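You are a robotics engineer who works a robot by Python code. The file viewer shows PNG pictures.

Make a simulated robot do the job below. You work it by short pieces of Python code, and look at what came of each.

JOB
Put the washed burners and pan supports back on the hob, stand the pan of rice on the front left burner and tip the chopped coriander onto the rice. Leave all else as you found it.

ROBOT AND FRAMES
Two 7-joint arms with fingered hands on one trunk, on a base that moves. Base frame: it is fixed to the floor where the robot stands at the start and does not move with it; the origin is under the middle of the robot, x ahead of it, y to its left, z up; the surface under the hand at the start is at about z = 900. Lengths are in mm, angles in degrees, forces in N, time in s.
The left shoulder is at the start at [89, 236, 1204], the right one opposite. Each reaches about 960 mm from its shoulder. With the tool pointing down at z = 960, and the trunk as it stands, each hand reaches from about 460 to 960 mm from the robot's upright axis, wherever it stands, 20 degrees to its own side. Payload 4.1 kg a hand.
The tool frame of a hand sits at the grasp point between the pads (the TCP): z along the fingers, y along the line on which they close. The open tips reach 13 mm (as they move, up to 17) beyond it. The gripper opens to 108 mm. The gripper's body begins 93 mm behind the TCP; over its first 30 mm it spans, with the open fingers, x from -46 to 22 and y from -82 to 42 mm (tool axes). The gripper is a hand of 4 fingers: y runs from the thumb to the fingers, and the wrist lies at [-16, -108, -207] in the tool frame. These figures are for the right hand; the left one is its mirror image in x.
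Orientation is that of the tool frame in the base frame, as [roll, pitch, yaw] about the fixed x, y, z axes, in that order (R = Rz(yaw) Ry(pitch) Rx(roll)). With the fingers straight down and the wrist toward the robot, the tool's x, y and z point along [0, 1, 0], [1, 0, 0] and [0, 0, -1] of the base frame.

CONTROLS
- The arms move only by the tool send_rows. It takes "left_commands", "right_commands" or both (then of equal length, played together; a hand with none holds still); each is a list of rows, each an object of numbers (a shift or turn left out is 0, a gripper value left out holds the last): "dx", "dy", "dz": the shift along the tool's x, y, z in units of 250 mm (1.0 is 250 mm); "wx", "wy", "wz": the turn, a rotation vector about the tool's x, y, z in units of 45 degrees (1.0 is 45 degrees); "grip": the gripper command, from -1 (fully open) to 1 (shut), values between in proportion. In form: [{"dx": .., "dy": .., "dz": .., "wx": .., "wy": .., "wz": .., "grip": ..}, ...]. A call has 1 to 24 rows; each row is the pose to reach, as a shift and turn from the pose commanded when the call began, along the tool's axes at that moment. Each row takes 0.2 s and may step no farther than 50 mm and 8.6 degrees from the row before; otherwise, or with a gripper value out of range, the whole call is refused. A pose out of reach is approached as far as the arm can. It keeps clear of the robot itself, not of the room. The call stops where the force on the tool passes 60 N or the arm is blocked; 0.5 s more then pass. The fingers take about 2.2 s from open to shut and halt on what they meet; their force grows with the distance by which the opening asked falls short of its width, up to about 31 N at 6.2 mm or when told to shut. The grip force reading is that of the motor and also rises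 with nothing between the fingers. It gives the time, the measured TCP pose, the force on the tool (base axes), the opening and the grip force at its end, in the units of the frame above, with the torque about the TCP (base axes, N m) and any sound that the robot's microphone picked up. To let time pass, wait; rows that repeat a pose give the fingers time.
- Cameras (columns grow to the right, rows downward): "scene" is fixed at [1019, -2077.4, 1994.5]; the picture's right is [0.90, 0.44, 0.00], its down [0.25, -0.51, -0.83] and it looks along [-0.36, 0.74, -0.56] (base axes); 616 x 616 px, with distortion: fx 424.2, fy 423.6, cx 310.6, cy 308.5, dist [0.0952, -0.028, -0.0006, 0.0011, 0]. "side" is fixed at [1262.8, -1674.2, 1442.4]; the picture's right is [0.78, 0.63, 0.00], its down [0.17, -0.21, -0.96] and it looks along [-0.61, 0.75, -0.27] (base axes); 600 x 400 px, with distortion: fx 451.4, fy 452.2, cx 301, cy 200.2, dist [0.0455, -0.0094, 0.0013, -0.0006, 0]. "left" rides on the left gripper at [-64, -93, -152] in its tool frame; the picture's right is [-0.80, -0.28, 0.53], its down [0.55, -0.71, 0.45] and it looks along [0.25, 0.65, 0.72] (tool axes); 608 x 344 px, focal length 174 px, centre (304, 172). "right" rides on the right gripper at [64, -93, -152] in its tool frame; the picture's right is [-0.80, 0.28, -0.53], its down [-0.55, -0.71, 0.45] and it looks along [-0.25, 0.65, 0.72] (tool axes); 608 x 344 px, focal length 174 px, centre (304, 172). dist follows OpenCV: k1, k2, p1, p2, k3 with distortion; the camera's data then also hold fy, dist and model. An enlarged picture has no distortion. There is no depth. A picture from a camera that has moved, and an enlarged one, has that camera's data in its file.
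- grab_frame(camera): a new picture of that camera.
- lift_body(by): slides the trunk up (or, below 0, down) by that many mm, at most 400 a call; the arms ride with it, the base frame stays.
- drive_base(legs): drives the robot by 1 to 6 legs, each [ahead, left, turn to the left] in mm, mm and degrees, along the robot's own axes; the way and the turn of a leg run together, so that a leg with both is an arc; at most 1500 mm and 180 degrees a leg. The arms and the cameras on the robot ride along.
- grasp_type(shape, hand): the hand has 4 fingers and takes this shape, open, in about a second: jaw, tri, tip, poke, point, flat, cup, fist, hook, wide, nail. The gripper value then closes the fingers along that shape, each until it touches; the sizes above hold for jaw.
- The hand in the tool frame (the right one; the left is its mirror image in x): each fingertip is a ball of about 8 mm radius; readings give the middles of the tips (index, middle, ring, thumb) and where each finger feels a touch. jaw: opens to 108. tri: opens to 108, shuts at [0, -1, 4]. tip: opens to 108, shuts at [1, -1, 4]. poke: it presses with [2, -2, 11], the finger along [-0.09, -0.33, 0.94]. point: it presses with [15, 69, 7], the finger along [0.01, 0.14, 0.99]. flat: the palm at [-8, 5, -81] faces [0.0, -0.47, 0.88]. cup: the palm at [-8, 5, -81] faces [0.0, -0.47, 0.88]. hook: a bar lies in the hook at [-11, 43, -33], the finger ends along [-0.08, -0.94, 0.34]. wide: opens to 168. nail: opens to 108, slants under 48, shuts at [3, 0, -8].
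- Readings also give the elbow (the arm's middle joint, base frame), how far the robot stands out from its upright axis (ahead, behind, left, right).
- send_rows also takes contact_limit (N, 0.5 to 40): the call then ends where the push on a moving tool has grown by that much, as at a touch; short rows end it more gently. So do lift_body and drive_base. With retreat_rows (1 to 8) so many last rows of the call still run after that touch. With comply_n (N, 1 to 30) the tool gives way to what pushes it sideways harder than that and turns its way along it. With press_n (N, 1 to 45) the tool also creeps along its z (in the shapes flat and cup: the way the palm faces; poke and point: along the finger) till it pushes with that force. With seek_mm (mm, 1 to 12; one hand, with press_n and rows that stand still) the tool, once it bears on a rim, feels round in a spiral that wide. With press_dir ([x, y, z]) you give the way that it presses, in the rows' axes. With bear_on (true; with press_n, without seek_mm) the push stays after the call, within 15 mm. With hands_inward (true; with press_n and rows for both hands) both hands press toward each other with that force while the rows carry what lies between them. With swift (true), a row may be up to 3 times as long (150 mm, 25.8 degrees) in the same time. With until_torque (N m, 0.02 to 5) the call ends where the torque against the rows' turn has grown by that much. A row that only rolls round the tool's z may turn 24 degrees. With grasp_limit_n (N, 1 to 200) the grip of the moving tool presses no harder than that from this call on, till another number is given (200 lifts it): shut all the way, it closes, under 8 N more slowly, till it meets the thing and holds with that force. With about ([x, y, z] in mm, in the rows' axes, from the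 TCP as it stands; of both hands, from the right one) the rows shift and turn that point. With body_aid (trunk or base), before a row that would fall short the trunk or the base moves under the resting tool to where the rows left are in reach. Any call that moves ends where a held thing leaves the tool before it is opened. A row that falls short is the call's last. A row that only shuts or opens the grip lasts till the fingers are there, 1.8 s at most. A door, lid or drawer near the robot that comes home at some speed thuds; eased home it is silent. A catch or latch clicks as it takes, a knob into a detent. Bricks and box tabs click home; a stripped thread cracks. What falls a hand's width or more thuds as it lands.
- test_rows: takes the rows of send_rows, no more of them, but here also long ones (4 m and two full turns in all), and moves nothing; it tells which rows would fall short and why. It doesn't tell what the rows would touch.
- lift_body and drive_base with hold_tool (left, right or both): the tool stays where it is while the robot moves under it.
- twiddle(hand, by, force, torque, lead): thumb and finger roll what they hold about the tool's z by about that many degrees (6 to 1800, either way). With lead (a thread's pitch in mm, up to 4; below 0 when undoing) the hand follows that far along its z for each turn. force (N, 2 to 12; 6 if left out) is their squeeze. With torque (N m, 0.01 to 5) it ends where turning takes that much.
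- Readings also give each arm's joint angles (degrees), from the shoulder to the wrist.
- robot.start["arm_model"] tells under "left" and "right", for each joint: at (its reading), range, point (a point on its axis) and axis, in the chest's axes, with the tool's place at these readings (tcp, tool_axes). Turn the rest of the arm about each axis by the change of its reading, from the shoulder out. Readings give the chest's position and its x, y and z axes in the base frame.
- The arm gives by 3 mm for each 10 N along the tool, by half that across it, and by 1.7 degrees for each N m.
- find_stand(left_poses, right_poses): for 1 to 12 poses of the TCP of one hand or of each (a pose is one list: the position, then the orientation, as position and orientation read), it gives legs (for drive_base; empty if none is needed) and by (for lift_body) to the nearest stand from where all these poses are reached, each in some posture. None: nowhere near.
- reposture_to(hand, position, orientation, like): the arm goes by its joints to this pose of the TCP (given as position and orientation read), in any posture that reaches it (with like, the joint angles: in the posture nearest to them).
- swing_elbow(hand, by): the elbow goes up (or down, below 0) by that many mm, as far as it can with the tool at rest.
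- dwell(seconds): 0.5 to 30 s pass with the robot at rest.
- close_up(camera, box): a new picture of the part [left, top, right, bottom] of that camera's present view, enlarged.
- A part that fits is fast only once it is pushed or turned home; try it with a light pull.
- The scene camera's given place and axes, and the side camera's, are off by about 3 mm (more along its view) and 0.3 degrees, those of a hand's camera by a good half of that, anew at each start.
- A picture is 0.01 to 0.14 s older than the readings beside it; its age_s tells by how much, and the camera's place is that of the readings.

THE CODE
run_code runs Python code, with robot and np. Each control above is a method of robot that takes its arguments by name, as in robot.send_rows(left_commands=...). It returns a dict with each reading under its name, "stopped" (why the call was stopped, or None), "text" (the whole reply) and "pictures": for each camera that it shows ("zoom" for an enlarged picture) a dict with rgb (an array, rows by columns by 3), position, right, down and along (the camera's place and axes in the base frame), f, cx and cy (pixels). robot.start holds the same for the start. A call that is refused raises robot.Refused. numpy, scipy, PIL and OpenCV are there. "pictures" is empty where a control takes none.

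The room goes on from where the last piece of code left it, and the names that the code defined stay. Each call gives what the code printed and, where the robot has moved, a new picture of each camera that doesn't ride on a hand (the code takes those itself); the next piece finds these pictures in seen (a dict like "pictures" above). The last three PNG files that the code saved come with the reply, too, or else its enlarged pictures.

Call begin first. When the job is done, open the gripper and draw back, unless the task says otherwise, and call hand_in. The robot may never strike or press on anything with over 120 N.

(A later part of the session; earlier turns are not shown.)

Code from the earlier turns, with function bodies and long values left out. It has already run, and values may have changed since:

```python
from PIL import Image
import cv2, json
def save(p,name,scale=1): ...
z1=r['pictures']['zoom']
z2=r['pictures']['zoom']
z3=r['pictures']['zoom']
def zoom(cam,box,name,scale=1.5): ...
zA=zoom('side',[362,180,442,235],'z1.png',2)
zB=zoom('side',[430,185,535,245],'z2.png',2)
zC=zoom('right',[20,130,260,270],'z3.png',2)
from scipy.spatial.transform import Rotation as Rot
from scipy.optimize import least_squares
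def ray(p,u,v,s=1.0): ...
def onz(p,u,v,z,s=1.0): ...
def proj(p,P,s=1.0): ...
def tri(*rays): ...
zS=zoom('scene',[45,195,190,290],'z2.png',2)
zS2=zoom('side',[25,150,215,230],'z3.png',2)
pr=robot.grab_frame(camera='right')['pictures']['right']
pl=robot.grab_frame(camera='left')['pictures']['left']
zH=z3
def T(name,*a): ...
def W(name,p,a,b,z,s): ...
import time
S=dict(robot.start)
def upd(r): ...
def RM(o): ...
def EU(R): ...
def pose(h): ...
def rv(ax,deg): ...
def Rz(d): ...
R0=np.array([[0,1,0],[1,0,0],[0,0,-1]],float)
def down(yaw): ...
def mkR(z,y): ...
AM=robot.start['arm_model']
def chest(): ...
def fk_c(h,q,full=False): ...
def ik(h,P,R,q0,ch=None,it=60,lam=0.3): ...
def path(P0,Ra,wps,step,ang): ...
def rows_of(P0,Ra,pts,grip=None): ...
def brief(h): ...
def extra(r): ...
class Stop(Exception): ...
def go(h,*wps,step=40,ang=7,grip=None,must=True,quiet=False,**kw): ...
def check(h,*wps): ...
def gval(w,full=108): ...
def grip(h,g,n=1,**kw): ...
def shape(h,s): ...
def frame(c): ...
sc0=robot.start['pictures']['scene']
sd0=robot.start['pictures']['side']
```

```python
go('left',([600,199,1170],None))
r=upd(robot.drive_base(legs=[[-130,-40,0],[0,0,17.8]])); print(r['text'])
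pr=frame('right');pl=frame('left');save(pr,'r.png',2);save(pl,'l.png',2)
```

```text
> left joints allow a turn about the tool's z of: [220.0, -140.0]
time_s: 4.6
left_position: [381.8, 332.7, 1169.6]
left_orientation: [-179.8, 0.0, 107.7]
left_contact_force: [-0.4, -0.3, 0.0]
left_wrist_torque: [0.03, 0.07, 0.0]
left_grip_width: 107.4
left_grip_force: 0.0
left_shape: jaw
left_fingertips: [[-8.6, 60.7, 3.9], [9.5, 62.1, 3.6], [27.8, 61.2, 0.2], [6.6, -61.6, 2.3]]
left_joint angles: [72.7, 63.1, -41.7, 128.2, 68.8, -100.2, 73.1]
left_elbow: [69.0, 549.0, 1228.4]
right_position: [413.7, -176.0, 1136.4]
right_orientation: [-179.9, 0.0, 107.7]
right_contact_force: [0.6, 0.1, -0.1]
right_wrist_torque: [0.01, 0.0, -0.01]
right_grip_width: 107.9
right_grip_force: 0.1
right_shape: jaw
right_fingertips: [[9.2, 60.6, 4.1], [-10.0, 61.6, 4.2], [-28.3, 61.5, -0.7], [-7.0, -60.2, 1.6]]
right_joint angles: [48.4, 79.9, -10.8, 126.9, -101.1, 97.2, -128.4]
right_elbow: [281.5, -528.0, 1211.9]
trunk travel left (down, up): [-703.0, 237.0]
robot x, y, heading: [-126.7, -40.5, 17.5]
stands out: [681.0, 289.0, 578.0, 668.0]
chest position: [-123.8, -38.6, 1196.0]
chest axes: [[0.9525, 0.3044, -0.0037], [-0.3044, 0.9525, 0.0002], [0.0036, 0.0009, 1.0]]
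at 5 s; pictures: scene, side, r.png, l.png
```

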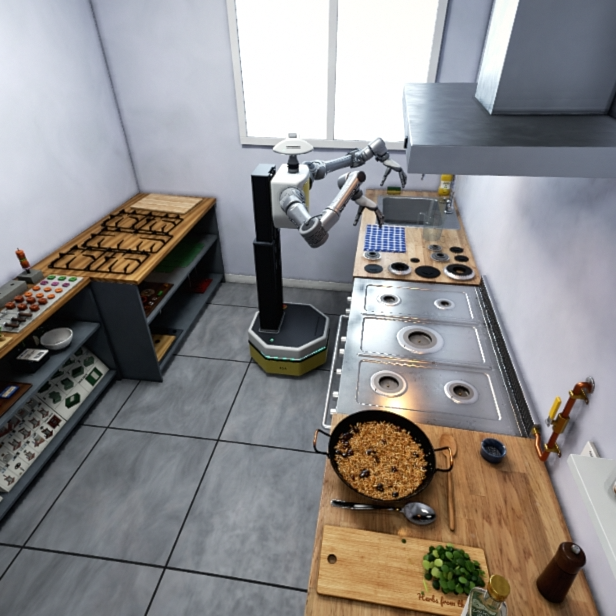

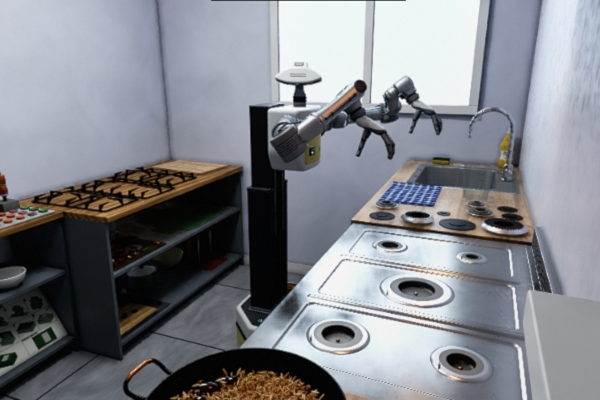

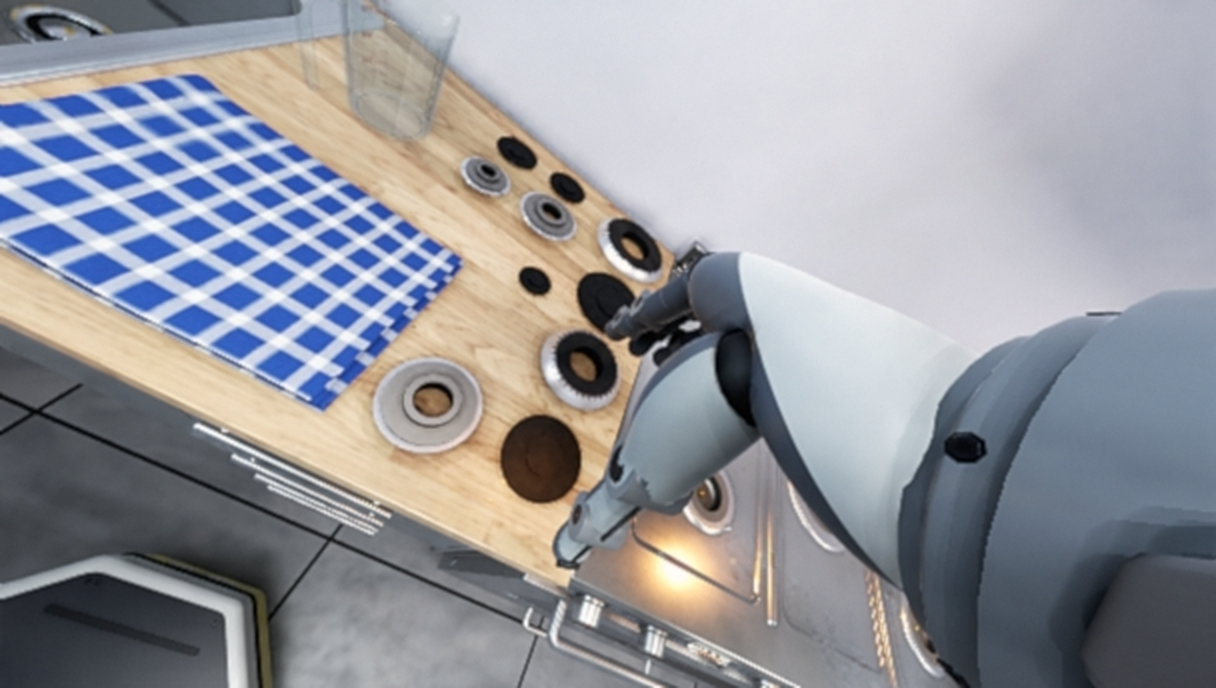

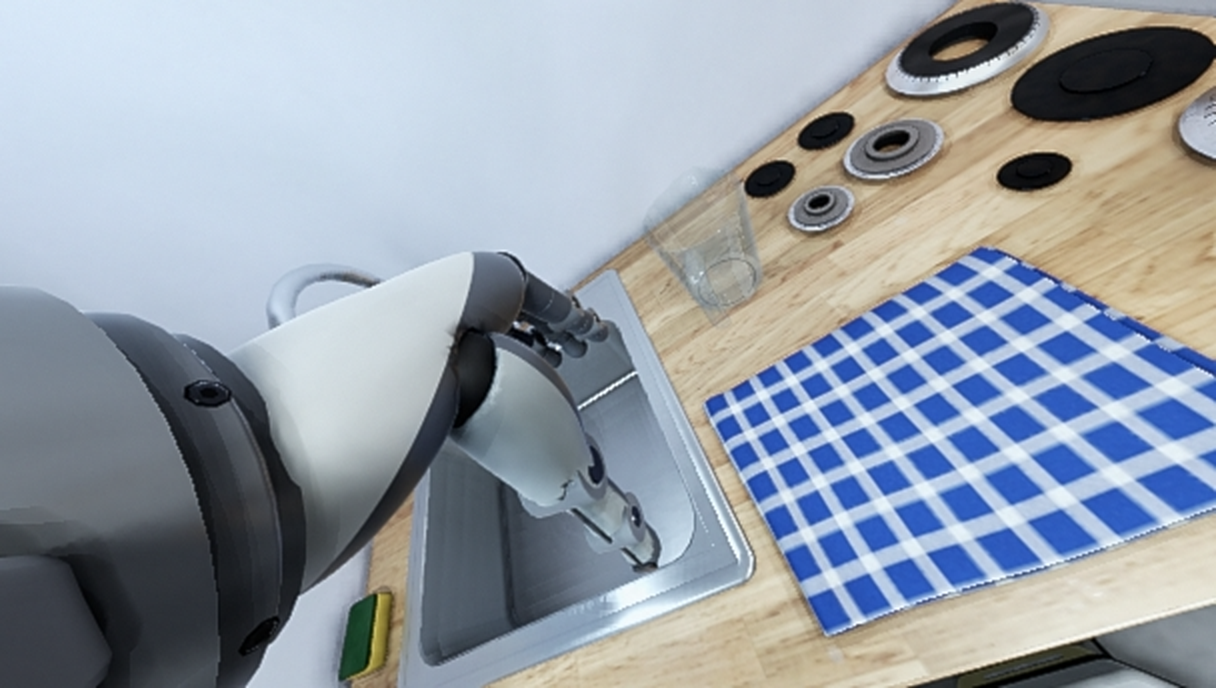

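```python
TH=17.8
def C(u,v,z): return Rz(TH)@np.array([u,v,z],float)
def UV(P): return Rz(-TH)@np.array(P,float)
def extra(r):
    known=('time_s','left_','right_','trunk','robot x','stands','chest','at ')
    for l in r['text'].split('\n'):
        if l and (not l.startswith(known) or 'touch' in l) and 'joints allow' not in l: print('  >',l)
def zoomat(cam,P,half,name=None,scale=1):
    p={'scene':sc0,'side':sd0}.get(cam) or frame(cam)
    u,v=proj(p,P)[0]; H,Wd=p['rgb'].shape[:2]
    d=np.linalg.norm(np.array(P)-p['position']); hp=half*p['f']/d
    a=Wd/H
    box=[u-hp*a,v-hp,u+hp*a,v+hp]
    box=[int(max(0,box[0])),int(max(0,box[1])),int(min(Wd,box[2])),int(min(H,box[3]))]
    z=robot.close_up(camera=cam,box=box)['pictures']['zoom']
    if name: save(z,name,scale)
    return z
def sheet(ps,name,cols=3,w=500):
    ims=[Image.fromarray(np.asarray(p['rgb'] if isinstance(p,dict) else p).astype(np.uint8)) for p in ps]
    ims=[i.resize((w,int(i.height*w/i.width)),Image.LANCZOS) for i in ims]
    hh=max(i.height for i in ims); rows=(len(ims)+cols-1)//cols
    o=Image.new('RGB',(w*min(cols,len(ims)),hh*rows))
    for k,i in enumerate(ims): o.paste(i,((k%cols)*w,(k//cols)*hh))
    o.save(name)
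TIP={};ims=[]
for sh in ['jaw','tri','tip','nail','wide']:
    shape('right',sh); TIP[sh]=[]
    for g in [-1,-0.75,-0.5,-0.25,0,0.25,0.5,0.75]:
        grip('right',g)
        TIP[sh].append((g,S['right_grip_width'],np.array(S['right_fingertips'])))
        print(sh,g,S['right_grip_width'],S['right_fingertips'])
        if g in(-1,-0.25,0.25): ims.append(zoomat('side',pose('right')[0]+[-20,0,50],110))
    grip('right',-1)
shape('right','jaw')
sheet(ims,'s.png',3,420)
```

```text
jaw -1 107.9 [[9.2, 60.6, 4.1], [-10.0, 61.6, 4.2], [-28.3, 61.5, -0.7], [-7.0, -60.2, 1.6]]
jaw -0.75 94.1 [[8.7, 51.6, 4.5], [-10.1, 53.3, 3.8], [-28.1, 54.2, -0.1], [-4.2, -47.7, 3.4]]
jaw -0.5 81.0 [[8.6, 47.6, 4.4], [-9.7, 49.0, 3.8], [-26.8, 48.8, -0.9], [-5.0, -47.7, 2.9]]
jaw -0.25 66.9 [[8.9, 41.0, 4.1], [-10.4, 41.9, 3.6], [-27.1, 42.1, -0.1], [-3.8, -41.4, 3.4]]
jaw 0 54.1 [[9.4, 34.6, 4.0], [-10.2, 35.4, 4.8], [-27.6, 34.8, 0.3], [-2.9, -35.4, 3.1]]
jaw 0.25 40.8 [[7.9, 27.0, 3.7], [-10.0, 28.1, 3.8], [-27.3, 28.6, -0.5], [-2.1, -27.8, 3.5]]
jaw 0.5 26.5 [[8.4, 20.0, 5.2], [-9.7, 20.7, 3.8], [-27.0, 21.6, 0.3], [0.2, -17.8, 1.8]]
jaw 0.75 11.7 [[8.9, 14.2, 3.8], [-10.2, 14.0, 4.0], [-26.4, 15.2, -0.3], [-0.3, -15.6, 4.4]]
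tri -1 104.3 [[8.6, 60.7, 3.4], [-10.1, 62.3, 3.7], [-26.6, -7.4, -59.1], [-7.4, -61.0, 1.8]]
tri -0.75 93.3 [[9.0, 52.4, 5.6], [-8.7, 54.3, 3.8], [-27.6, -8.2, -60.4], [-6.1, -53.1, 3.2]]
tri -0.5 81.5 [[8.9, 48.2, 3.8], [-10.1, 48.8, 4.0], [-27.0, -7.0, -60.1], [-5.3, -47.9, 3.3]]
tri -0.25 67.9 [[8.6, 40.9, 4.7], [-9.7, 40.5, 4.1], [-26.6, -8.3, -57.7], [-4.0, -42.0, 3.1]]
tri 0 52.6 [[8.5, 34.9, 3.5], [-9.8, 33.5, 4.4], [-27.4, -8.6, -60.2], [-2.8, -34.3, 2.8]]
tri 0.25 41.2 [[9.3, 27.0, 3.8], [-10.1, 27.9, 3.5], [-27.4, -8.6, -60.2], [-2.3, -29.3, 2.5]]
tri 0.5 24.4 [[8.8, 19.4, 5.1], [-10.1, 20.0, 3.7], [-27.4, -8.6, -60.2], [-1.3, -19.4, 3.0]]
tri 0.75 14.9 [[9.2, 14.2, 4.4], [-10.6, 13.9, 3.1], [-27.4, -8.6, -60.2], [-0.4, -13.1, 1.7]]
tip -1 99.7 [[0.1, 61.1, 3.0], [-9.6, -3.9, -51.6], [-27.4, -8.6, -60.2], [-7.3, -61.0, 2.5]]
tip -0.75 95.7 [[0.1, 50.8, 5.1], [-9.6, -3.9, -51.6], [-27.4, -8.6, -60.2], [-6.5, -50.3, 4.0]]
tip -0.5 81.2 [[0.4, 47.7, 4.8], [-9.6, -3.9, -51.6], [-27.4, -8.6, -60.2], [-4.7, -48.5, 2.8]]
tip -0.25 70.7 [[0.3, 40.6, 5.0], [-9.6, -3.9, -51.6], [-27.4, -8.6, -60.2], [-4.3, -41.4, 2.7]]
tip 0 54.4 [[0.3, 34.3, 4.1], [-10.1, -4.8, -51.0], [-27.4, -8.6, -60.2], [-2.8, -35.0, 2.6]]
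tip 0.25 41.6 [[1.0, 27.2, 3.5], [-9.5, -3.7, -50.8], [-27.1, -7.7, -58.0], [-1.7, -27.8, 3.7]]
tip 0.5 27.2 [[-0.6, 19.3, 4.2], [-9.5, -3.7, -50.8], [-27.1, -7.7, -58.0], [-0.8, -21.8, 2.6]]
tip 0.75 12.6 [[2.4, 7.2, 1.7], [-9.0, -3.9, -53.6], [-27.2, -8.2, -61.4], [1.0, -7.6, 1.0]]
nail -1 104.2 [[-0.3, 60.9, 1.8], [-8.9, -3.4, -49.6], [-27.5, -7.9, -60.1], [-6.8, -60.6, 1.8]]
nail -0.75 94.9 [[-0.1, 48.8, 6.7], [-9.4, -3.0, -51.8], [-27.4, -8.2, -61.1], [-5.4, -48.2, 4.5]]
nail -0.5 80.0 [[-0.2, 46.8, 5.1], [-10.2, -3.7, -50.4], [-26.9, -8.1, -60.5], [-5.3, -46.4, 3.0]]
nail -0.25 68.5 [[0.9, 39.3, 2.8], [-8.6, -3.9, -50.7], [-26.9, -8.1, -60.5], [-4.0, -38.7, 0.6]]
nail 0 53.0 [[1.4, 28.6, -5.1], [-8.9, -4.1, -52.2], [-26.6, -7.6, -61.1], [-1.7, -30.4, -5.7]]
nail 0.25 41.4 [[1.0, 28.0, -7.9], [-8.4, -3.6, -49.6], [-27.1, -8.0, -60.0], [-0.7, -28.7, -9.1]]
nail 0.5 27.6 [[1.2, 21.7, -7.9], [-9.0, -4.1, -50.0], [-26.6, -8.1, -58.6], [0.0, -22.0, -8.5]]
nail 0.75 11.8 [[2.3, 12.7, -8.7], [-9.9, -4.4, -50.5], [-27.0, -7.7, -59.5], [0.5, -13.9, -9.4]]
wide -1 167.9 [[9.8, 92.5, -18.4], [-10.2, 91.3, -19.2], [-27.4, 92.1, -23.6], [-9.8, -89.8, -16.7]]
wide -0.75 147.5 [[8.9, 80.5, -10.1], [-10.5, 80.5, -8.8], [-28.1, 81.9, -13.7], [-10.0, -80.7, -8.7]]
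wide -0.5 124.9 [[9.3, 70.3, -1.2], [-10.7, 70.5, -0.3], [-27.2, 70.4, -5.4], [-8.1, -69.5, -3.0]]
wide -0.25 105.1 [[9.5, 59.0, 4.2], [-9.7, 59.1, 3.8], [-27.2, 60.3, 0.7], [-7.7, -58.7, 3.5]]
wide 0 80.4 [[8.1, 47.5, 5.2], [-10.1, 48.5, 4.2], [-27.2, 50.1, 0.5], [-6.1, -43.4, 4.3]]
wide 0.25 62.4 [[7.6, 38.7, 3.5], [-10.1, 38.8, 4.1], [-26.8, 40.0, -0.3], [-3.4, -38.8, 3.0]]
wide 0.5 41.9 [[7.5, 28.3, 3.9], [-9.6, 28.7, 4.3], [-27.8, 29.0, 0.4], [-2.0, -29.2, 2.5]]
wide 0.75 20.8 [[7.6, 14.8, 4.0], [-9.3, 15.6, 3.3], [-28.2, 18.6, 0.0], [-0.1, -15.0, 1.6]]
at 66 s; pictures: scene, side, s.png
```

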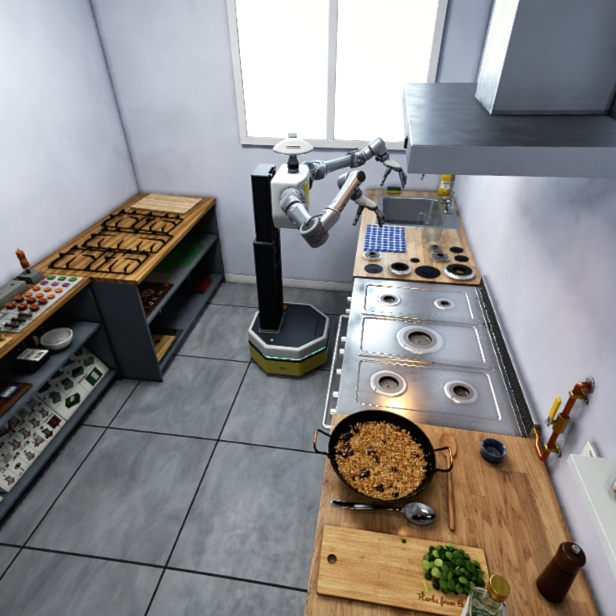

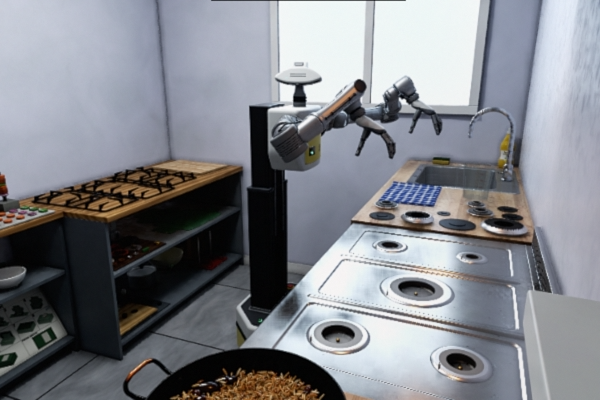

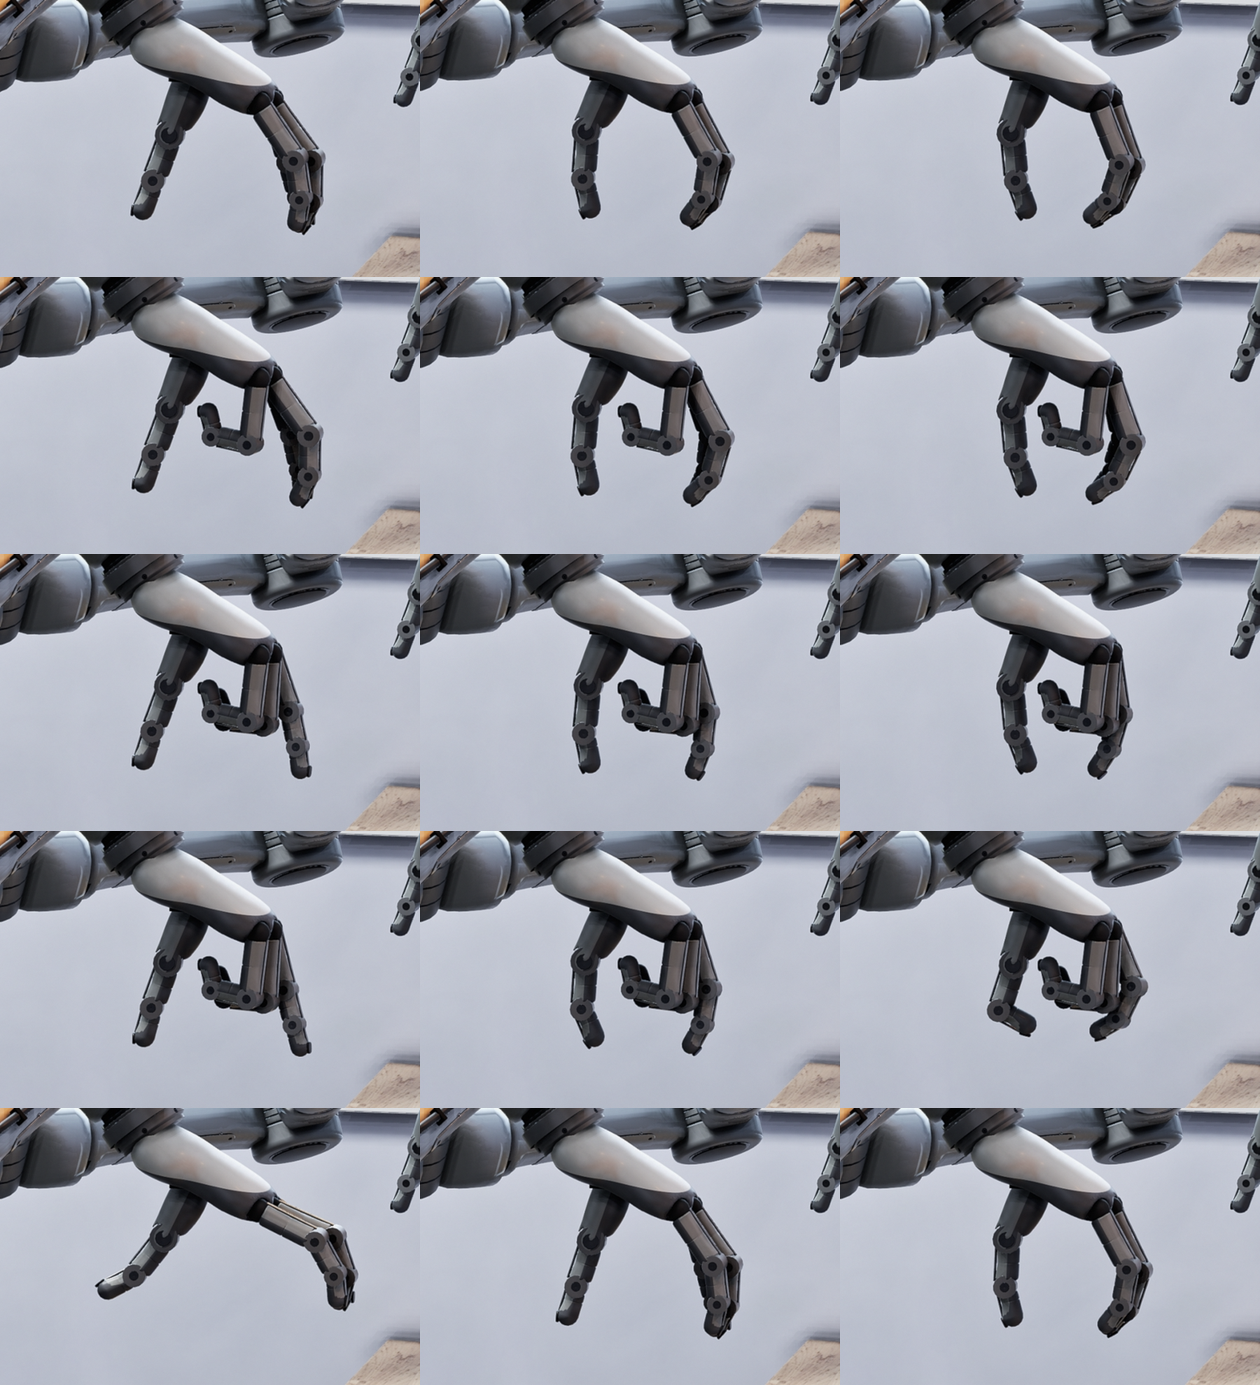

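```python
def basepose():
    x,y,h=S['robot x, y, heading']; cR=np.array(S['chest axes']); h2=np.degrees(np.arctan2(cR[0,1],cR[0,0]))
    return np.array([x,y,0.]),h2
def drive_to(u,v,hd=0,**kw):
    B,h=basepose(); d=Rz(-h)@(C(u,v,0)-B); t=(TH+hd-h+180)%360-180
    legs=[]
    if np.hypot(d[0],d[1])>4:
        n=int(np.ceil(np.hypot(d[0],d[1])/1400)); legs+= [[float(d[0]/n),float(d[1]/n),0]]*n
    if abs(t)>0.6: legs.append([0,0,float(t)])
    if not legs:return
    r=upd(robot.drive_base(legs=legs,**kw)); extra(r); B,h=basepose(); print('base',UV(B)[:2],round(h-TH,1))
    if r['stopped']: raise Stop(r['stopped'])
    return r
OBJ=dict(capL=(384,-335,912,50),crownL=(513,-332,930,60),capW=(653,-332,912,65),crownW=(802,-324,930,75),crownMA=(373,-208,930,50),capS=(599,-217,912,26),
 crownMB=(727,-175,930,50),crownS=(711,-72,930,37),capM1=(825,-71,912,38),capM2=(838,-169,912,38),FL=(460,-567,900,55),BL=(712,-569,900,45),CC=(583,-853,900,95),FR=(453,-1135,900,70),BR=(703,-1136,900,55))
CAMT={'right':np.array([64,-93,-152.]),'left':np.array([-64,-93,-152.])}
VIEWS=[]
def zoomP(cam,p,P,rad,minbox=58):
    ring=np.array([[np.cos(a),np.sin(a),0] for a in np.linspace(0,6.28,16)])*rad+P
    if ((ring-p['position'])@p['along']).min()<20: return None
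    uv=proj(p,ring); H,Wd=p['rgb'].shape[:2]
    lo=uv.min(0);hi=uv.max(0);c=(lo+hi)/2
    if c[0]<5 or c[0]>Wd-5 or c[1]<5 or c[1]>H-5: return None
    hw=np.maximum((hi-lo)/2,[minbox/2,minbox/2])
    box=[int(max(0,c[0]-hw[0])),int(max(0,c[1]-hw[1])),int(min(Wd,c[0]+hw[0])),int(min(H,c[1]+hw[1]))]
    z=robot.close_up(camera=cam,box=box)['pictures']['zoom']; z['cam']=cam
    return z
def visible(cam,p,P):
    u,v=proj(p,P)[0]
    if cam=='left':u=608-u
    return (8<u<600 and 8<v<336) and (u<265 or v<110)
def survey(cam,names):
    p=frame(cam);got=[]
    for n in names:
        u,v,z,r=OBJ[n];P=C(u,v,z)
        if (P-p['position'])@p['along']>50 and visible(cam,p,P) and np.linalg.norm(P-p['position'])<600:
            zz=zoomP(cam,p,P,r+22)
            if zz is not None: zz['name']=n; VIEWS.append(zz);got.append(n)
    print(got); return p
drive_to(-80,-250)
ims=[]
for (u,v,z,yaw) in [(420,-450,1060,0),(560,-450,1050,10),(700,-420,1060,0),(720,-260,1060,0),(600,-300,1060,40),(520,-680,1060,-10),(680,-680,1060,0)]:
    go('right',(C(u,v,z),down(TH+yaw))); ims.append(survey('right',OBJ))
brief('right')
sheet(ims,'s.png',2,608)
```

```text
base [ -77.  -250.2] -0.2
['capL', 'crownL', 'capW', 'crownW', 'crownMA', 'capS', 'crownMB', 'crownS']
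['crownL', 'capW', 'capS', 'crownMB', 'crownS', 'capM1', 'capM2']
['capW', 'crownW', 'capS', 'crownMB', 'capM1', 'capM2']
['capS', 'crownMB', 'crownS', 'capM1', 'capM2']
['crownL', 'capS']
['capW', 'crownW', 'FL', 'BL']
['crownW', 'BL']
right P [ 854.8 -438.9 1062.1] O [-179.7    0.3  108.2] F [-0.3  0.4  1. ] T [-0.05, 0.01, 0.0] w 105.8 gf 0.1 q [  59   63  -30   66 -113   73 -172]
at 80 s; pictures: scene, side, s.png
```

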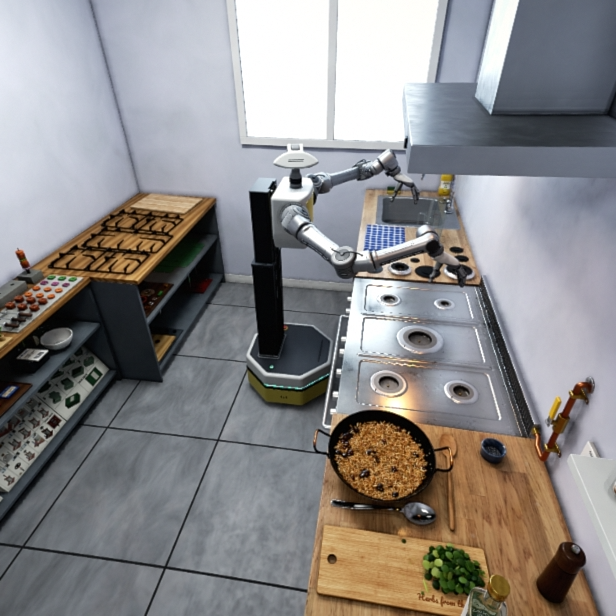

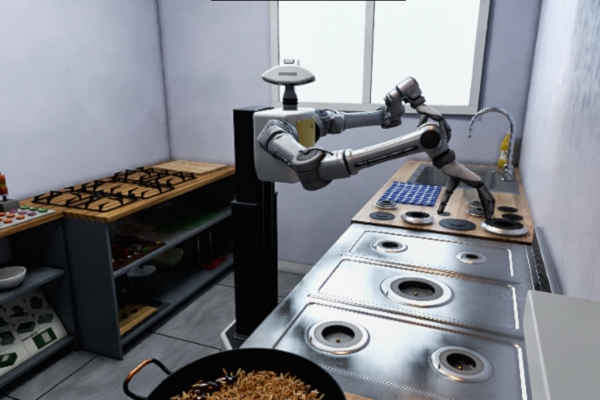

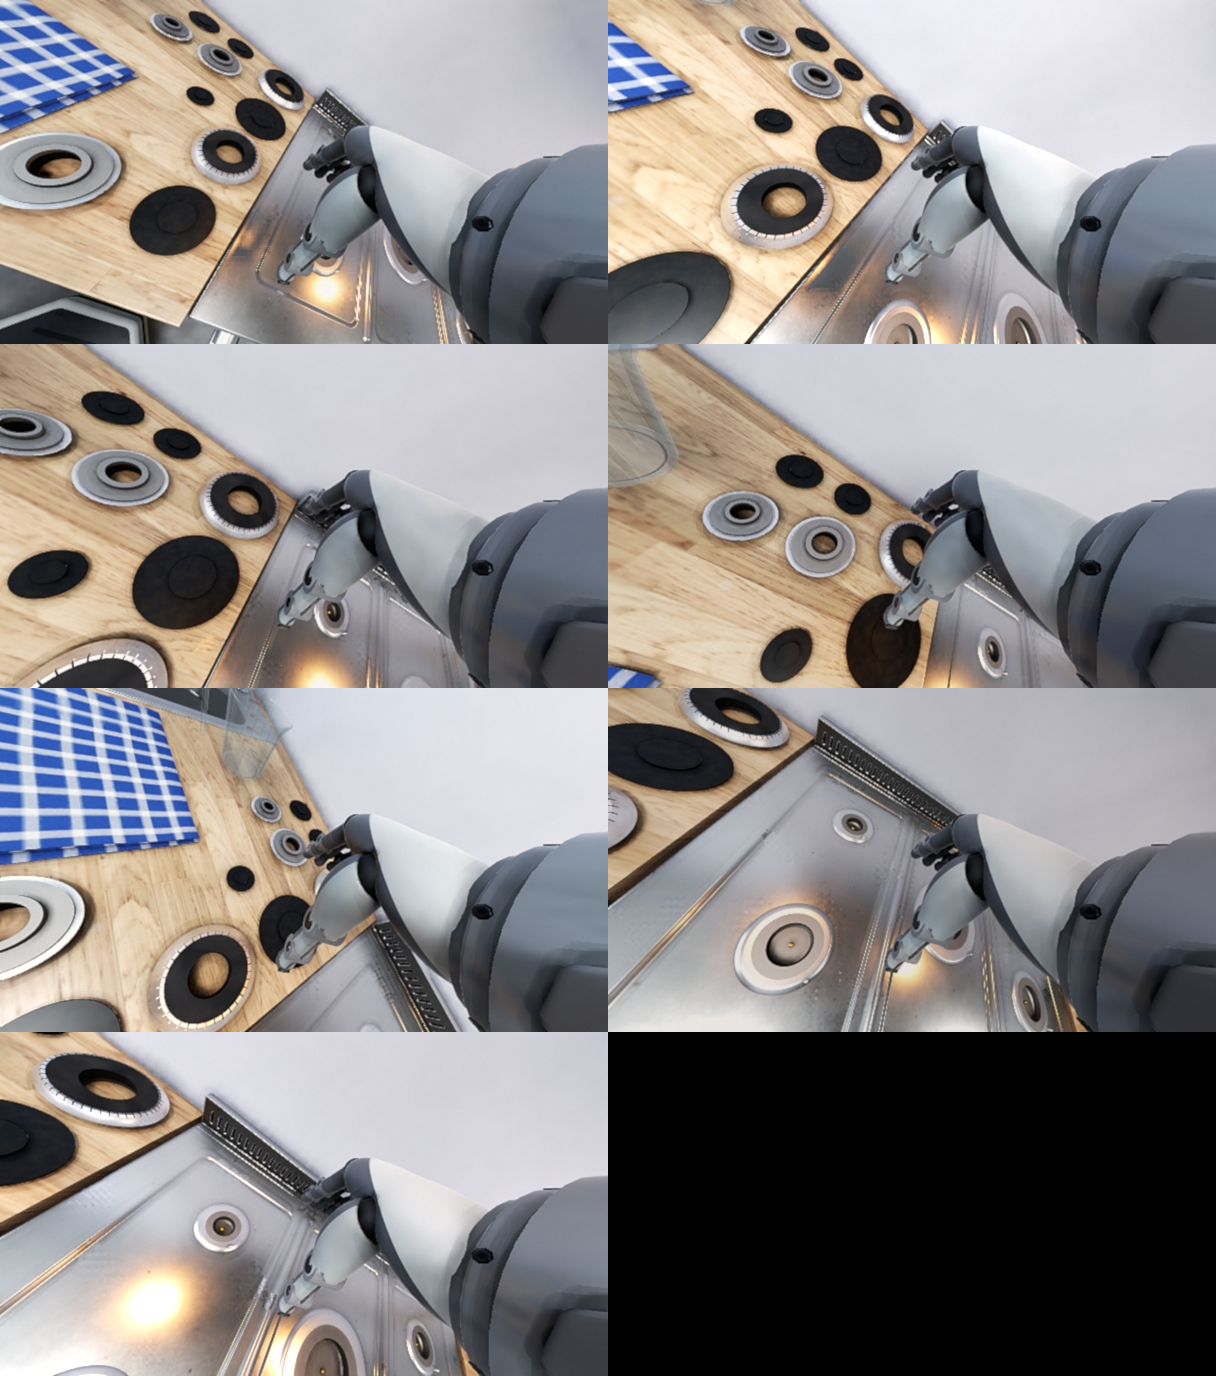

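```python
from scipy import ndimage as ndi
def gray(p): return cv2.GaussianBlur(np.asarray(p['rgb']).astype(np.float32).mean(2),(0,0),1.2)
def rays(p,uv):
    uv=np.asarray(uv,float)
    if p.get('dist') is not None:
        K=np.array([[p['f'],0,p['cx']],[0,p.get('fy',p['f']),p['cy']],[0,0,1]]); xy=cv2.undistortPoints(uv[:,None],K,np.array(p['dist'],float))[:,0]
    else: xy=(uv-[p['cx'],p['cy']])/p['f']
    return xy[:,:1]*p['right']+xy[:,1:]*p['down']+p['along']
def darkblob(p,P,thr=None):
    g=gray(p); u,v=proj(p,P)[0]
    t=thr or 85
    m=ndi.binary_opening(g<t,iterations=2); lab,n=ndi.label(m)
    if n==0:return None
    idx=ndi.distance_transform_edt(lab==0,return_distances=False,return_indices=True)
    iu,iv=int(np.clip(u,0,g.shape[1]-1)),int(np.clip(v,0,g.shape[0]-1))
    l=lab[idx[0][iv,iu],idx[1][iv,iu]]
    m=ndi.binary_fill_holes(lab==l).astype(np.uint8)
    c=max(cv2.findContours(m,cv2.RETR_EXTERNAL,cv2.CHAIN_APPROX_NONE)[0],key=len)[:,0].astype(float)
    H,Wd=g.shape; c=c[(c[:,0]>2)&(c[:,0]<Wd-3)&(c[:,1]>2)&(c[:,1]<H-3)]
    return c[::max(1,len(c)//120)]
def circres(p,uv,c,r):
    d=rays(p,uv);o=p['position'];Q=o+d*((c[2]-o[2])/d[:,2:]);return np.linalg.norm(Q[:,:2]-c[:2],axis=1)-r
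def fit1(p,uv,c,r):
    s=least_squares(lambda x:circres(p,uv,np.r_[x[:2],c[2]],x[2]),np.r_[c[:2],r],loss='cauchy',f_scale=0.5);return s.x,np.median(np.abs(s.fun))
EDG={}
for n in ['capL','capW','capS','capM1','capM2']:
    u,v,z,r=OBJ[n];P=C(u,v,z);L=[]
    for p in VIEWS:
        if p['name']==n:
            c=darkblob(p,P)
            if c is not None: L.append((p,c))
    s=least_squares(lambda x:np.concatenate([circres(p,c,x[:3],x[3]) for p,c in L]),np.r_[P,r],loss='cauchy',f_scale=1)
    print(n,UV(s.x[:3]),'d',2*s.x[3],len(L))
    EDG[n]=L
    for p,c in L:
        x,e=fit1(p,c,s.x[:3],s.x[3]); print('    ',UV([x[0],x[1],0])[:2],round(2*x[2],1),round(e,2),UV(p['position']))
```

```text
capL [ 326.8 -382.  1211.8] d 0.00013885505494946066 1
     [ 326.8 -382. ] 0.0 0.0 [ 326.8 -382.  1211.8]
capW [ 660.6 -337.   913.7] d 127.71922299170193 4
     [ 660.2 -337.3] 128.4 0.39 [ 326.8 -382.  1211.8]
     [ 661.1 -336.5] 127.5 0.2 [ 454.1 -402.9 1201. ]
     [ 660.1 -337.2] 126.7 0.15 [ 604.3 -355.  1213.9]
     [ 660.5 -337.9] 129.8 0.45 [ 439.2 -600.5 1212.8]
capS [ 606.7 -218.9  912.5] d 51.77346575913288 5
     [ 606.6 -219.3] 52.6 0.41 [ 326.8 -382.  1211.8]
     [ 607.  -218.7] 52.1 0.33 [ 454.1 -402.9 1201. ]
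     [ 606.1 -219.6] 51.5 0.31 [ 604.3 -355.  1213.9]
     [ 608.  -219.7] 51.5 0.35 [ 629.8 -194.9 1211.8]
     [ 606.  -217.8] 50.7 0.11 [ 488.3 -308.7 1210.9]
capM1 [835.1 -70.9 914.1] d 77.08355041421214 3
     [835.7 -69.7] 80.1 0.78 [ 454.1 -402.9 1201. ]
     [835.  -71.2] 77.8 0.45 [ 604.3 -355.  1213.9]
     [835.8 -70.9] 75.9 0.31 [ 629.8 -194.9 1211.8]
capM2 [ 847.7 -171.1  913.9] d 76.24775431407085 3
     [ 848.8 -170.4] 79.0 0.78 [ 454.1 -402.9 1201. ]
     [ 847.2 -171.3] 76.4 0.43 [ 604.3 -355.  1213.9]
     [ 848.5 -171.1] 75.5 0.27 [ 629.8 -194.9 1211.8]
at 80 s; pictures: none, as the robot has not moved
```

```python
def edges(p,c,r,w=4,pol=0,n=72,R=None,g=None):
    g=gray(p) if g is None else g
    R=np.eye(3) if R is None else R
    a=np.linspace(0,2*np.pi,n,endpoint=False); rr=np.arange(-w,w+.01,0.15)+r
    dirs=np.stack([np.cos(a),np.sin(a),0*a],1)@R.T
    pts=c+dirs[:,None]*rr[None,:,None]
    uv=proj(p,pts.reshape(-1,3)).reshape(n,-1,2);H,Wd=g.shape
    ok=((uv[...,0]>1)&(uv[...,0]<Wd-2)&(uv[...,1]>1)&(uv[...,1]<H-2)).all(1)
    val=ndi.map_coordinates(g,[uv[...,1],uv[...,0]],order=1,mode='nearest')
    d=ndi.gaussian_filter1d(val,1.5,axis=1,order=1); d=np.abs(d) if pol==0 else d*pol
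    k=d.argmax(1); st=d.max(1); ok&=(st>0.6)&(k>0)&(k<len(rr)-1)
    return uv[np.arange(n),k][ok]
def fitc(ps,c,r,pol=0,ws=(8,4,2,1.5),fixz=False,fixr=False):
    x=np.r_[c,r].astype(float); gs=[gray(p) for p in ps]
    for w in ws:
        L=[(p,edges(p,x[:3],x[3],w,pol,g=g)) for p,g in zip(ps,gs)]; L=[l for l in L if len(l[1])>8]
        x0=x.copy()
        f=lambda y:np.concatenate([circres(p,e,y[:3],y[3]) for p,e in L]+[[(y[2]-c[2])*(1e2 if fixz else 1e-2)*0+0]])
        def full(y): 
            o=x0.copy();o[free]=y;return o
        free=[0,1]+([] if fixz else [2])+([] if fixr else [3])
        s=least_squares(lambda y:f(full(y)),x0[free],loss='cauchy',f_scale=max(0.4,w/4));x=full(s.x)
    return x,np.median(np.abs(s.fun))
def overlay(p,circs,R=None):
    im=np.ascontiguousarray(np.asarray(p['rgb']).astype(np.uint8).copy());R=np.eye(3) if R is None else R
    for x in circs:
        a=np.linspace(0,2*np.pi,48,endpoint=False)
        for u,v in proj(p,x[:3]+x[3]*np.stack([np.cos(a),np.sin(a),0*a],1)@R.T): cv2.circle(im,(int(round(u)),int(round(v))),1,(255,0,0),-1)
    return im
def V(n): return [p for p in VIEWS if p['name']==n]
FIT={};ims=[]
for n,c,specs in [('crownL',(520,-335,933),[(46,1)]),('crownW',(811,-328,933),[(60,1)]),('crownMB',(736,-176,934),[(18.5,1)]),('crownS',(720,-72,934),[(12.5,1)]),('FL',(468,-570,898),[(27.5,1)]),('BL',(720,-570,898),[(19.5,1)])]:
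    for r,pol in specs:
        x,e=fitc(V(n),C(*c),r,pol);FIT[n]=x;print(n,UV(x[:3]),'d',round(2*x[3],1),round(e,2),len(V(n)))
        ims+=[overlay(p,[x]) for p in V(n)[-2:]]
sheet(ims,'s.png',3,460)
```

```text
crownL [ 520.8 -334.   930.8] d 91.8 0.29 3
crownW [ 809.8 -330.   933.4] d 120.9 0.32 4
crownMB [ 735.2 -178.5  933.3] d 36.9 0.4 4
crownS [719.3 -72.3 933.4] d 25.1 0.28 3
FL [ 439.2 -600.5 1212.8] d 0.0 0.0 1
BL [ 702.8 -573.6  922.2] d 32.6 0.76 2
at 80 s; pictures: s.png
```

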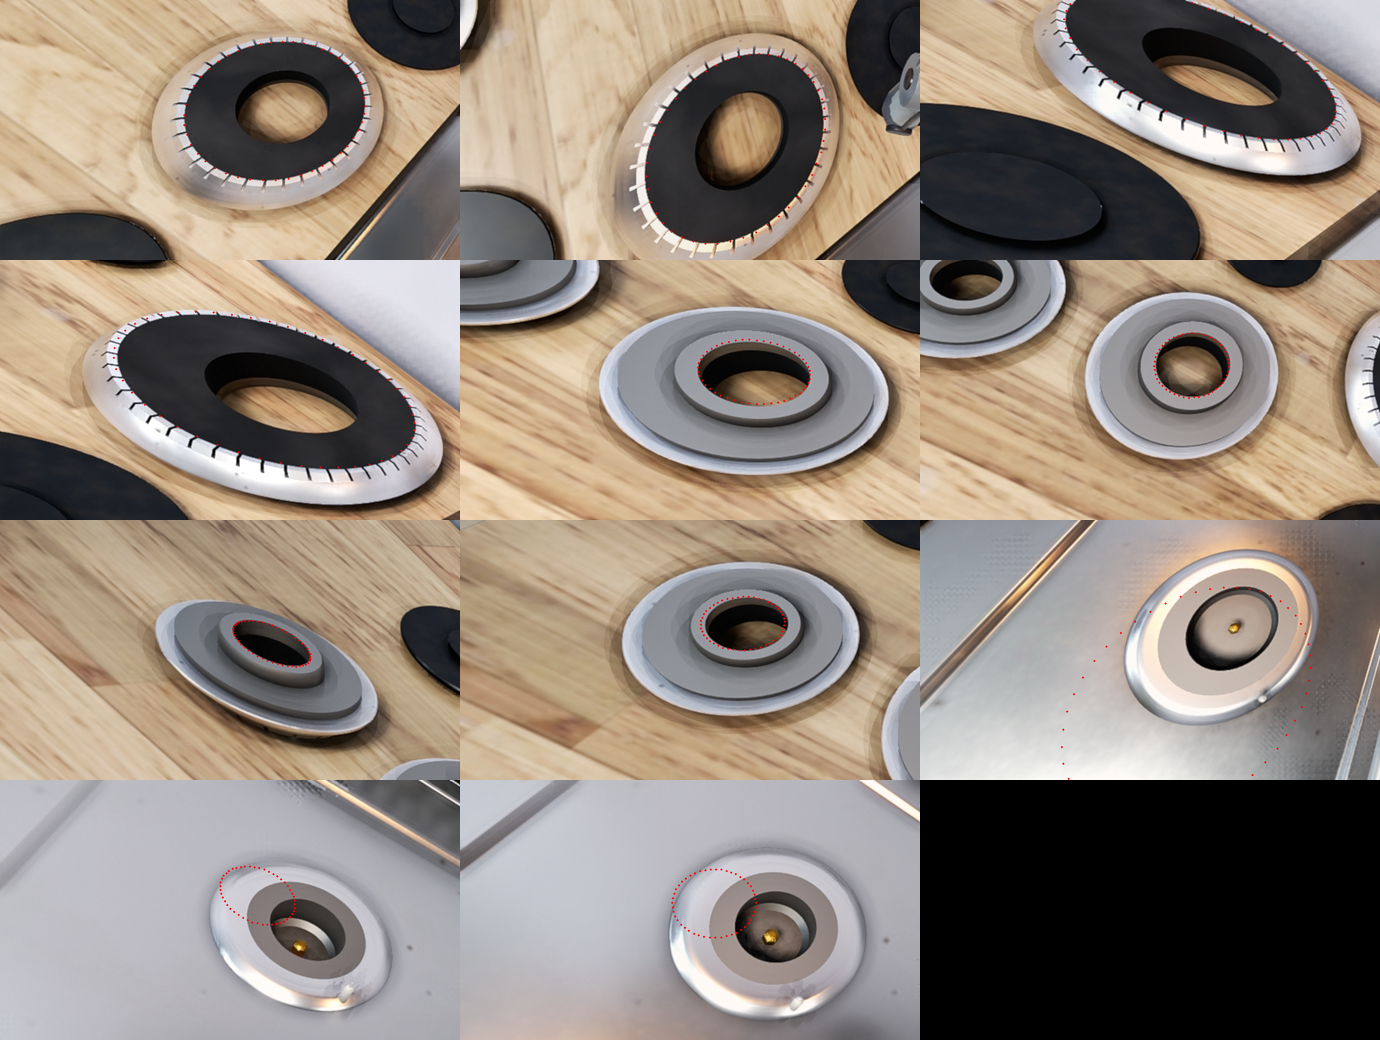

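```python
k=608/460
Vb=V('BL');P,e=tri(ray(Vb[0],307*k,141*k),ray(Vb[1],326*k,144*k));print(UV(P),e)
x,e=fitc(Vb,P,19.5,1,ws=(4,2,1.5));FIT['BL']=x;print('BL',UV(x[:3]),2*x[3],e)
P=onz(V('FL')[0],311*k,108*k,x[2]);x,e=fitc(V('FL'),P,28,1,ws=(4,2,1.5),fixz=True);FIT['FL']=x;print('FL',UV(x[:3]),2*x[3],e)
cp,cR=chest();B,hd=basepose()
def HO(u,z,az,el,roll,sg,v=0):
    # n: right tool z (in robot axes); roll of right y from 'ahead'
    n=Rz(az)@rv([1,0,0],el)@np.array([0,1,0.])
    RR=rv(n,roll)@mkR(n,[1,0,0]); RL=mkR(-n,rv(n,90*sg)@RR[:,1])
    return B+Rz(hd)@np.array([u,v,z]),Rz(hd)@RL,Rz(hd)@RR
res=[]
qL0=AM['left']['at'];qR0=[60,55,-43,123,-53,96,-113]
print(fk_c('right',qR0))
def ikpath(h,q,Pa,Ra,Pb,Rb):
    for P,R in path(Pa,Ra,[(Pb,Rb)],200,35): q,e,m,pts=ik(h,P,R,q,it=25)
    return q,e,m,pts
PL0=B+Rz(hd)@[560,200,1080];PR0=B+Rz(hd)@[560,-200,1080]
qL0=ik('left',PL0,down(hd-20),qL0)[0];qR0=ik('right',PR0,down(hd+20),S['right_joint angles'])[0];print(qL0,qR0)
t=time.time()
for u in(480,600):
  for el in(-25,0,25):
    for roll,sg in[(0,1),(45,-1),(90,-1),(-45,1),(20,1),(110,-1)]:
        P,RL,RR=HO(u,1080,0,el,roll,sg)
        a=ikpath('left',qL0,PL0,down(hd-20),P,RL);b=ikpath('right',qR0,PR0,down(hd+20),P,RR)
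        print(u,el,roll,sg,'yL',np.round(Rz(-hd)@RL[:,1],1),'L',a[0].round(),round(a[1]),round(a[2]),int(a[3][3,2]),'| R',b[0].round(),round(b[1]),round(b[2]),int(b[3][3,2]))
print(time.time()-t)
```

```text
[ 718.5 -599.8  904.1] [2.9 2.9]
BL [ 715.9 -599.4  902.4] 37.04493204961823 0.1470012679421835
FL [ 468.3 -594.8  902.4] 54.181984185025975 0.009118717823774602
(array([ 262.2, -119.7,  -66.7]), array([[-0.2,  0.3, -0.9],
       [ 0.9,  0.5,  0. ],
       [ 0.4, -0.8, -0.3]]))
[ 70.1  76.  -59.4 137.3  64.5 -70.5  62.5] [  86.4   78.6  -73.2  115.6  -99.7   59.6 -137.7]
480 -25 0 1 yL [ 0.  -0.4 -0.9] L [ 52.  65. -59. 134. 121. -18. 134.] 0 10 1138 | R [  43.   56.  -35.  134. -133.   48.  -73.] 0 10 1071
480 -25 45 -1 yL [0.7 0.3 0.6] L [  6.  17. -39. 114.   9.  29.  80.] 0 30 833 | R [  79.   64.  -67.  129. -110.   53.  -29.] 0 15 1253
480 -25 90 -1 yL [ 1. -0. -0.] L [  3.  21. -36. 132.  23. -10. 105.] 0 12 840 | R [ 86.  61. -77. 115. -72.  58. -22.] 0 29 1281
480 -25 -45 1 yL [ 0.7 -0.3 -0.6] L [  9.  23. -24. 141.  53. -48. 128.] 0 3 854 | R [  46.   63.  -53.  123. -121.   -2. -126.] 0 21 1107
480 -25 20 1 yL [-0.3 -0.4 -0.9] L [ 44.  57. -43. 125. 133. -41. 141.] 0 19 1080 | R [  60.   61.  -49.  134. -127.   54.  -47.] 0 10 1164
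480 -25 110 -1 yL [ 0.9 -0.1 -0.3] L [  5.  22. -31. 138.  36. -29. 113.] 0 6 844 | R [ 87.  59. -80. 109. -58.  61. -18.] 0 35 1278
480 0 0 1 yL [ 0. -0. -1.] L [ 73.  69. -72. 139.  94. -31. 171.] 2 1 1235 | R [  17.   39.  -22.  127. -123.   28.  -96.] 0 17 919
480 0 45 -1 yL [ 0.7 -0.   0.7] L [ 13.  33. -41. 124.   4.   9.  84.] 0 20 884 | R [  51.   63.  -50.  129. -116.   33.  -33.] 0 15 1131
480 0 90 -1 yL [ 1. -0.  0.] L [ 14.  35. -39. 140.  16. -33. 113.] 0 4 892 | R [ 66.  66. -70. 117. -63.  38. -43.] 0 27 1195
480 0 -45 1 yL [ 0.7 -0.  -0.7] L [ 22.  26. -24. 143.  47. -77. 137.] 47 1 891 | R [  37.   55.  -57.  114. -122.  -30. -127.] 0 30 1035
480 0 20 1 yL [-0.3  0.  -0.9] L [ 88.  67. -83. 129. 137. -33. 152.] 0 15 1294 | R [  27.   47.  -27.  130. -127.   39.  -65.] 0 14 978
480 0 110 -1 yL [ 0.9 -0.  -0.3] L [ 17.  31. -33. 143.  29. -54. 121.] 30 1 888 | R [ 67.  63. -72. 112. -47.  46. -41.] 0 32 1189
480 25 0 1 yL [ 0.   0.4 -0.9] L [107.  63. -96. 137. 103. -41. 171.] 50 1 1379 | R [  -1.    6.  -17.  115.  -83.   29. -153.] 0 19 819
480 25 45 -1 yL [ 0.7 -0.3  0.6] L [ 29.  52. -49. 134.   9. -12.  86.] 0 10 995 | R [ 37.  58. -59. 122. -75.  -3. -85.] 0 22 1048
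480 25 90 -1 yL [ 1. -0. -0.] L [ 32.  46. -45. 143.  22. -58. 115.] 56 1 984 | R [ 40.  57. -55. 116. -45.  31. -74.] 0 28 1056
480 25 -45 1 yL [ 0.7  0.3 -0.6] L [ 45.  40. -37. 143.  52. -91. 151.] 61 1 1018 | R [  34.   43.  -62.  103. -122.  -55. -123.] 0 41 972
480 25 20 1 yL [-0.3  0.4 -0.9] L [ 119.   58. -108.  126.  140.  -38.  164.] 0 8 1436 | R [  29.   51.  -56.  121.  -83.  -14. -106.] 0 23 991
480 25 110 -1 yL [ 0.9  0.1 -0.3] L [ 35.  38. -38. 143.  34. -80. 126.] 83 1 968 | R [ 46.  57. -62. 111. -30.  41. -71.] 0 33 1078
600 -25 0 1 yL [ 0.  -0.4 -0.9] L [ 45.  48. -38. 110. 119. -44. 132.] 0 34 1049 | R [  58.   58.  -52.  111. -121.   29.  -83.] 0 33 1141
600 -25 45 -1 yL [0.7 0.3 0.6] L [ 25.  22. -42.  97.  30.  37.  72.] 0 45 881 | R [ 80.  59. -71. 106. -97.  46. -52.] 0 38 1244
600 -25 90 -1 yL [ 1. -0. -0.] L [ 19.  22. -32. 117.  47.  -7.  92.] 0 27 869 | R [ 87.  54. -79.  91. -65.  63. -40.] 0 52 1269
600 -25 -45 1 yL [ 0.7 -0.3 -0.6] L [ 26.  31. -28. 122.  66. -35. 125.] 0 22 915 | R [  28.   18.   -8.   97.  -89.   50. -171.] 121 1 897
600 -25 20 1 yL [-0.3 -0.4 -0.9] L [ 47.  43. -33. 101. 129. -61. 140.] 0 32 1038 | R [  71.   60.  -63.  111. -115.   37.  -63.] 0 33 1204
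600 -25 110 -1 yL [ 0.9 -0.1 -0.3] L [ 19.  23. -26. 121.  53. -25. 105.] 0 23 872 | R [ 88.  51. -83.  84. -51.  70. -34.] 0 45 1269
600 0 0 1 yL [ 0. -0. -1.] L [ 76.  60. -70. 114. 117. -39. 146.] 0 26 1230 | R [  56.   58.  -72.  105.  -82.  -14. -114.] 0 39 1120
600 0 45 -1 yL [ 0.7 -0.   0.7] L [ 30.  37. -46. 109.  33.  17.  68.] 0 35 944 | R [ 65.  61. -68. 106. -85.  19. -65.] 0 38 1173
600 0 90 -1 yL [ 1. -0.  0.] L [ 25.  32. -33. 123.  36. -29. 100.] 0 21 914 | R [ 69.  57. -70.  94. -52.  47. -59.] 0 50 1181
600 0 -45 1 yL [ 0.7 -0.  -0.7] L [ 35.  34. -27. 126.  57. -62. 132.] 0 18 958 | R [  24.  -12.   16.   88.  -86.   65. -171.] 228 1 865
600 0 20 1 yL [-0.3  0.  -0.9] L [ 75.  56. -64. 104. 133. -54. 150.] 0 22 1213 | R [  46.   54.  -47.  108. -110.   19.  -73.] 0 36 1072
600 0 110 -1 yL [ 0.9 -0.  -0.3] L [ 28.  31. -29. 126.  43. -47. 113.] 0 18 922 | R [ 71.  54. -73.  87. -39.  58. -53.] 0 57 1184
600 25 0 1 yL [ 0.   0.4 -0.9] L [ 97.  56. -86. 113. 112. -52. 161.] 0 11 1330 | R [  14.    1.   -7.   96.  -79.   36. -158.] 0 14 837
600 25 45 -1 yL [ 0.7 -0.3  0.6] L [ 42.  50. -51. 118.  42.  -4.  62.] 0 26 1038 | R [  33.   41.  -40.  101.  -66.   21. -100.] 0 43 970
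600 25 90 -1 yL [ 1. -0. -0.] L [ 40.  43. -41. 128.  35. -48. 105.] 0 16 1008 | R [ 48.  49. -55.  93. -38.  43. -81.] 0 51 1056
600 25 -45 1 yL [ 0.7  0.3 -0.6] L [ 54.  44. -42. 127.  59. -75. 141.] 0 17 1077 | R [  27.  -22.   33.   79.  -77.   72. -171.] 306 1 885
600 25 20 1 yL [-0.3  0.4 -0.9] L [102.  53. -91. 102. 134. -58. 159.] 0 13 1350 | R [  21.   23.  -23.  100.  -78.   23. -125.] 0 44 879
600 25 110 -1 yL [ 0.9  0.1 -0.3] L [ 44.  41. -38. 129.  43. -66. 119.] 0 15 1016 | R [ 55.  49. -64.  87. -23.  55. -76.] 0 57 1089
2.6977720260620117
at 80 s; pictures: none, as the robot has not moved
```

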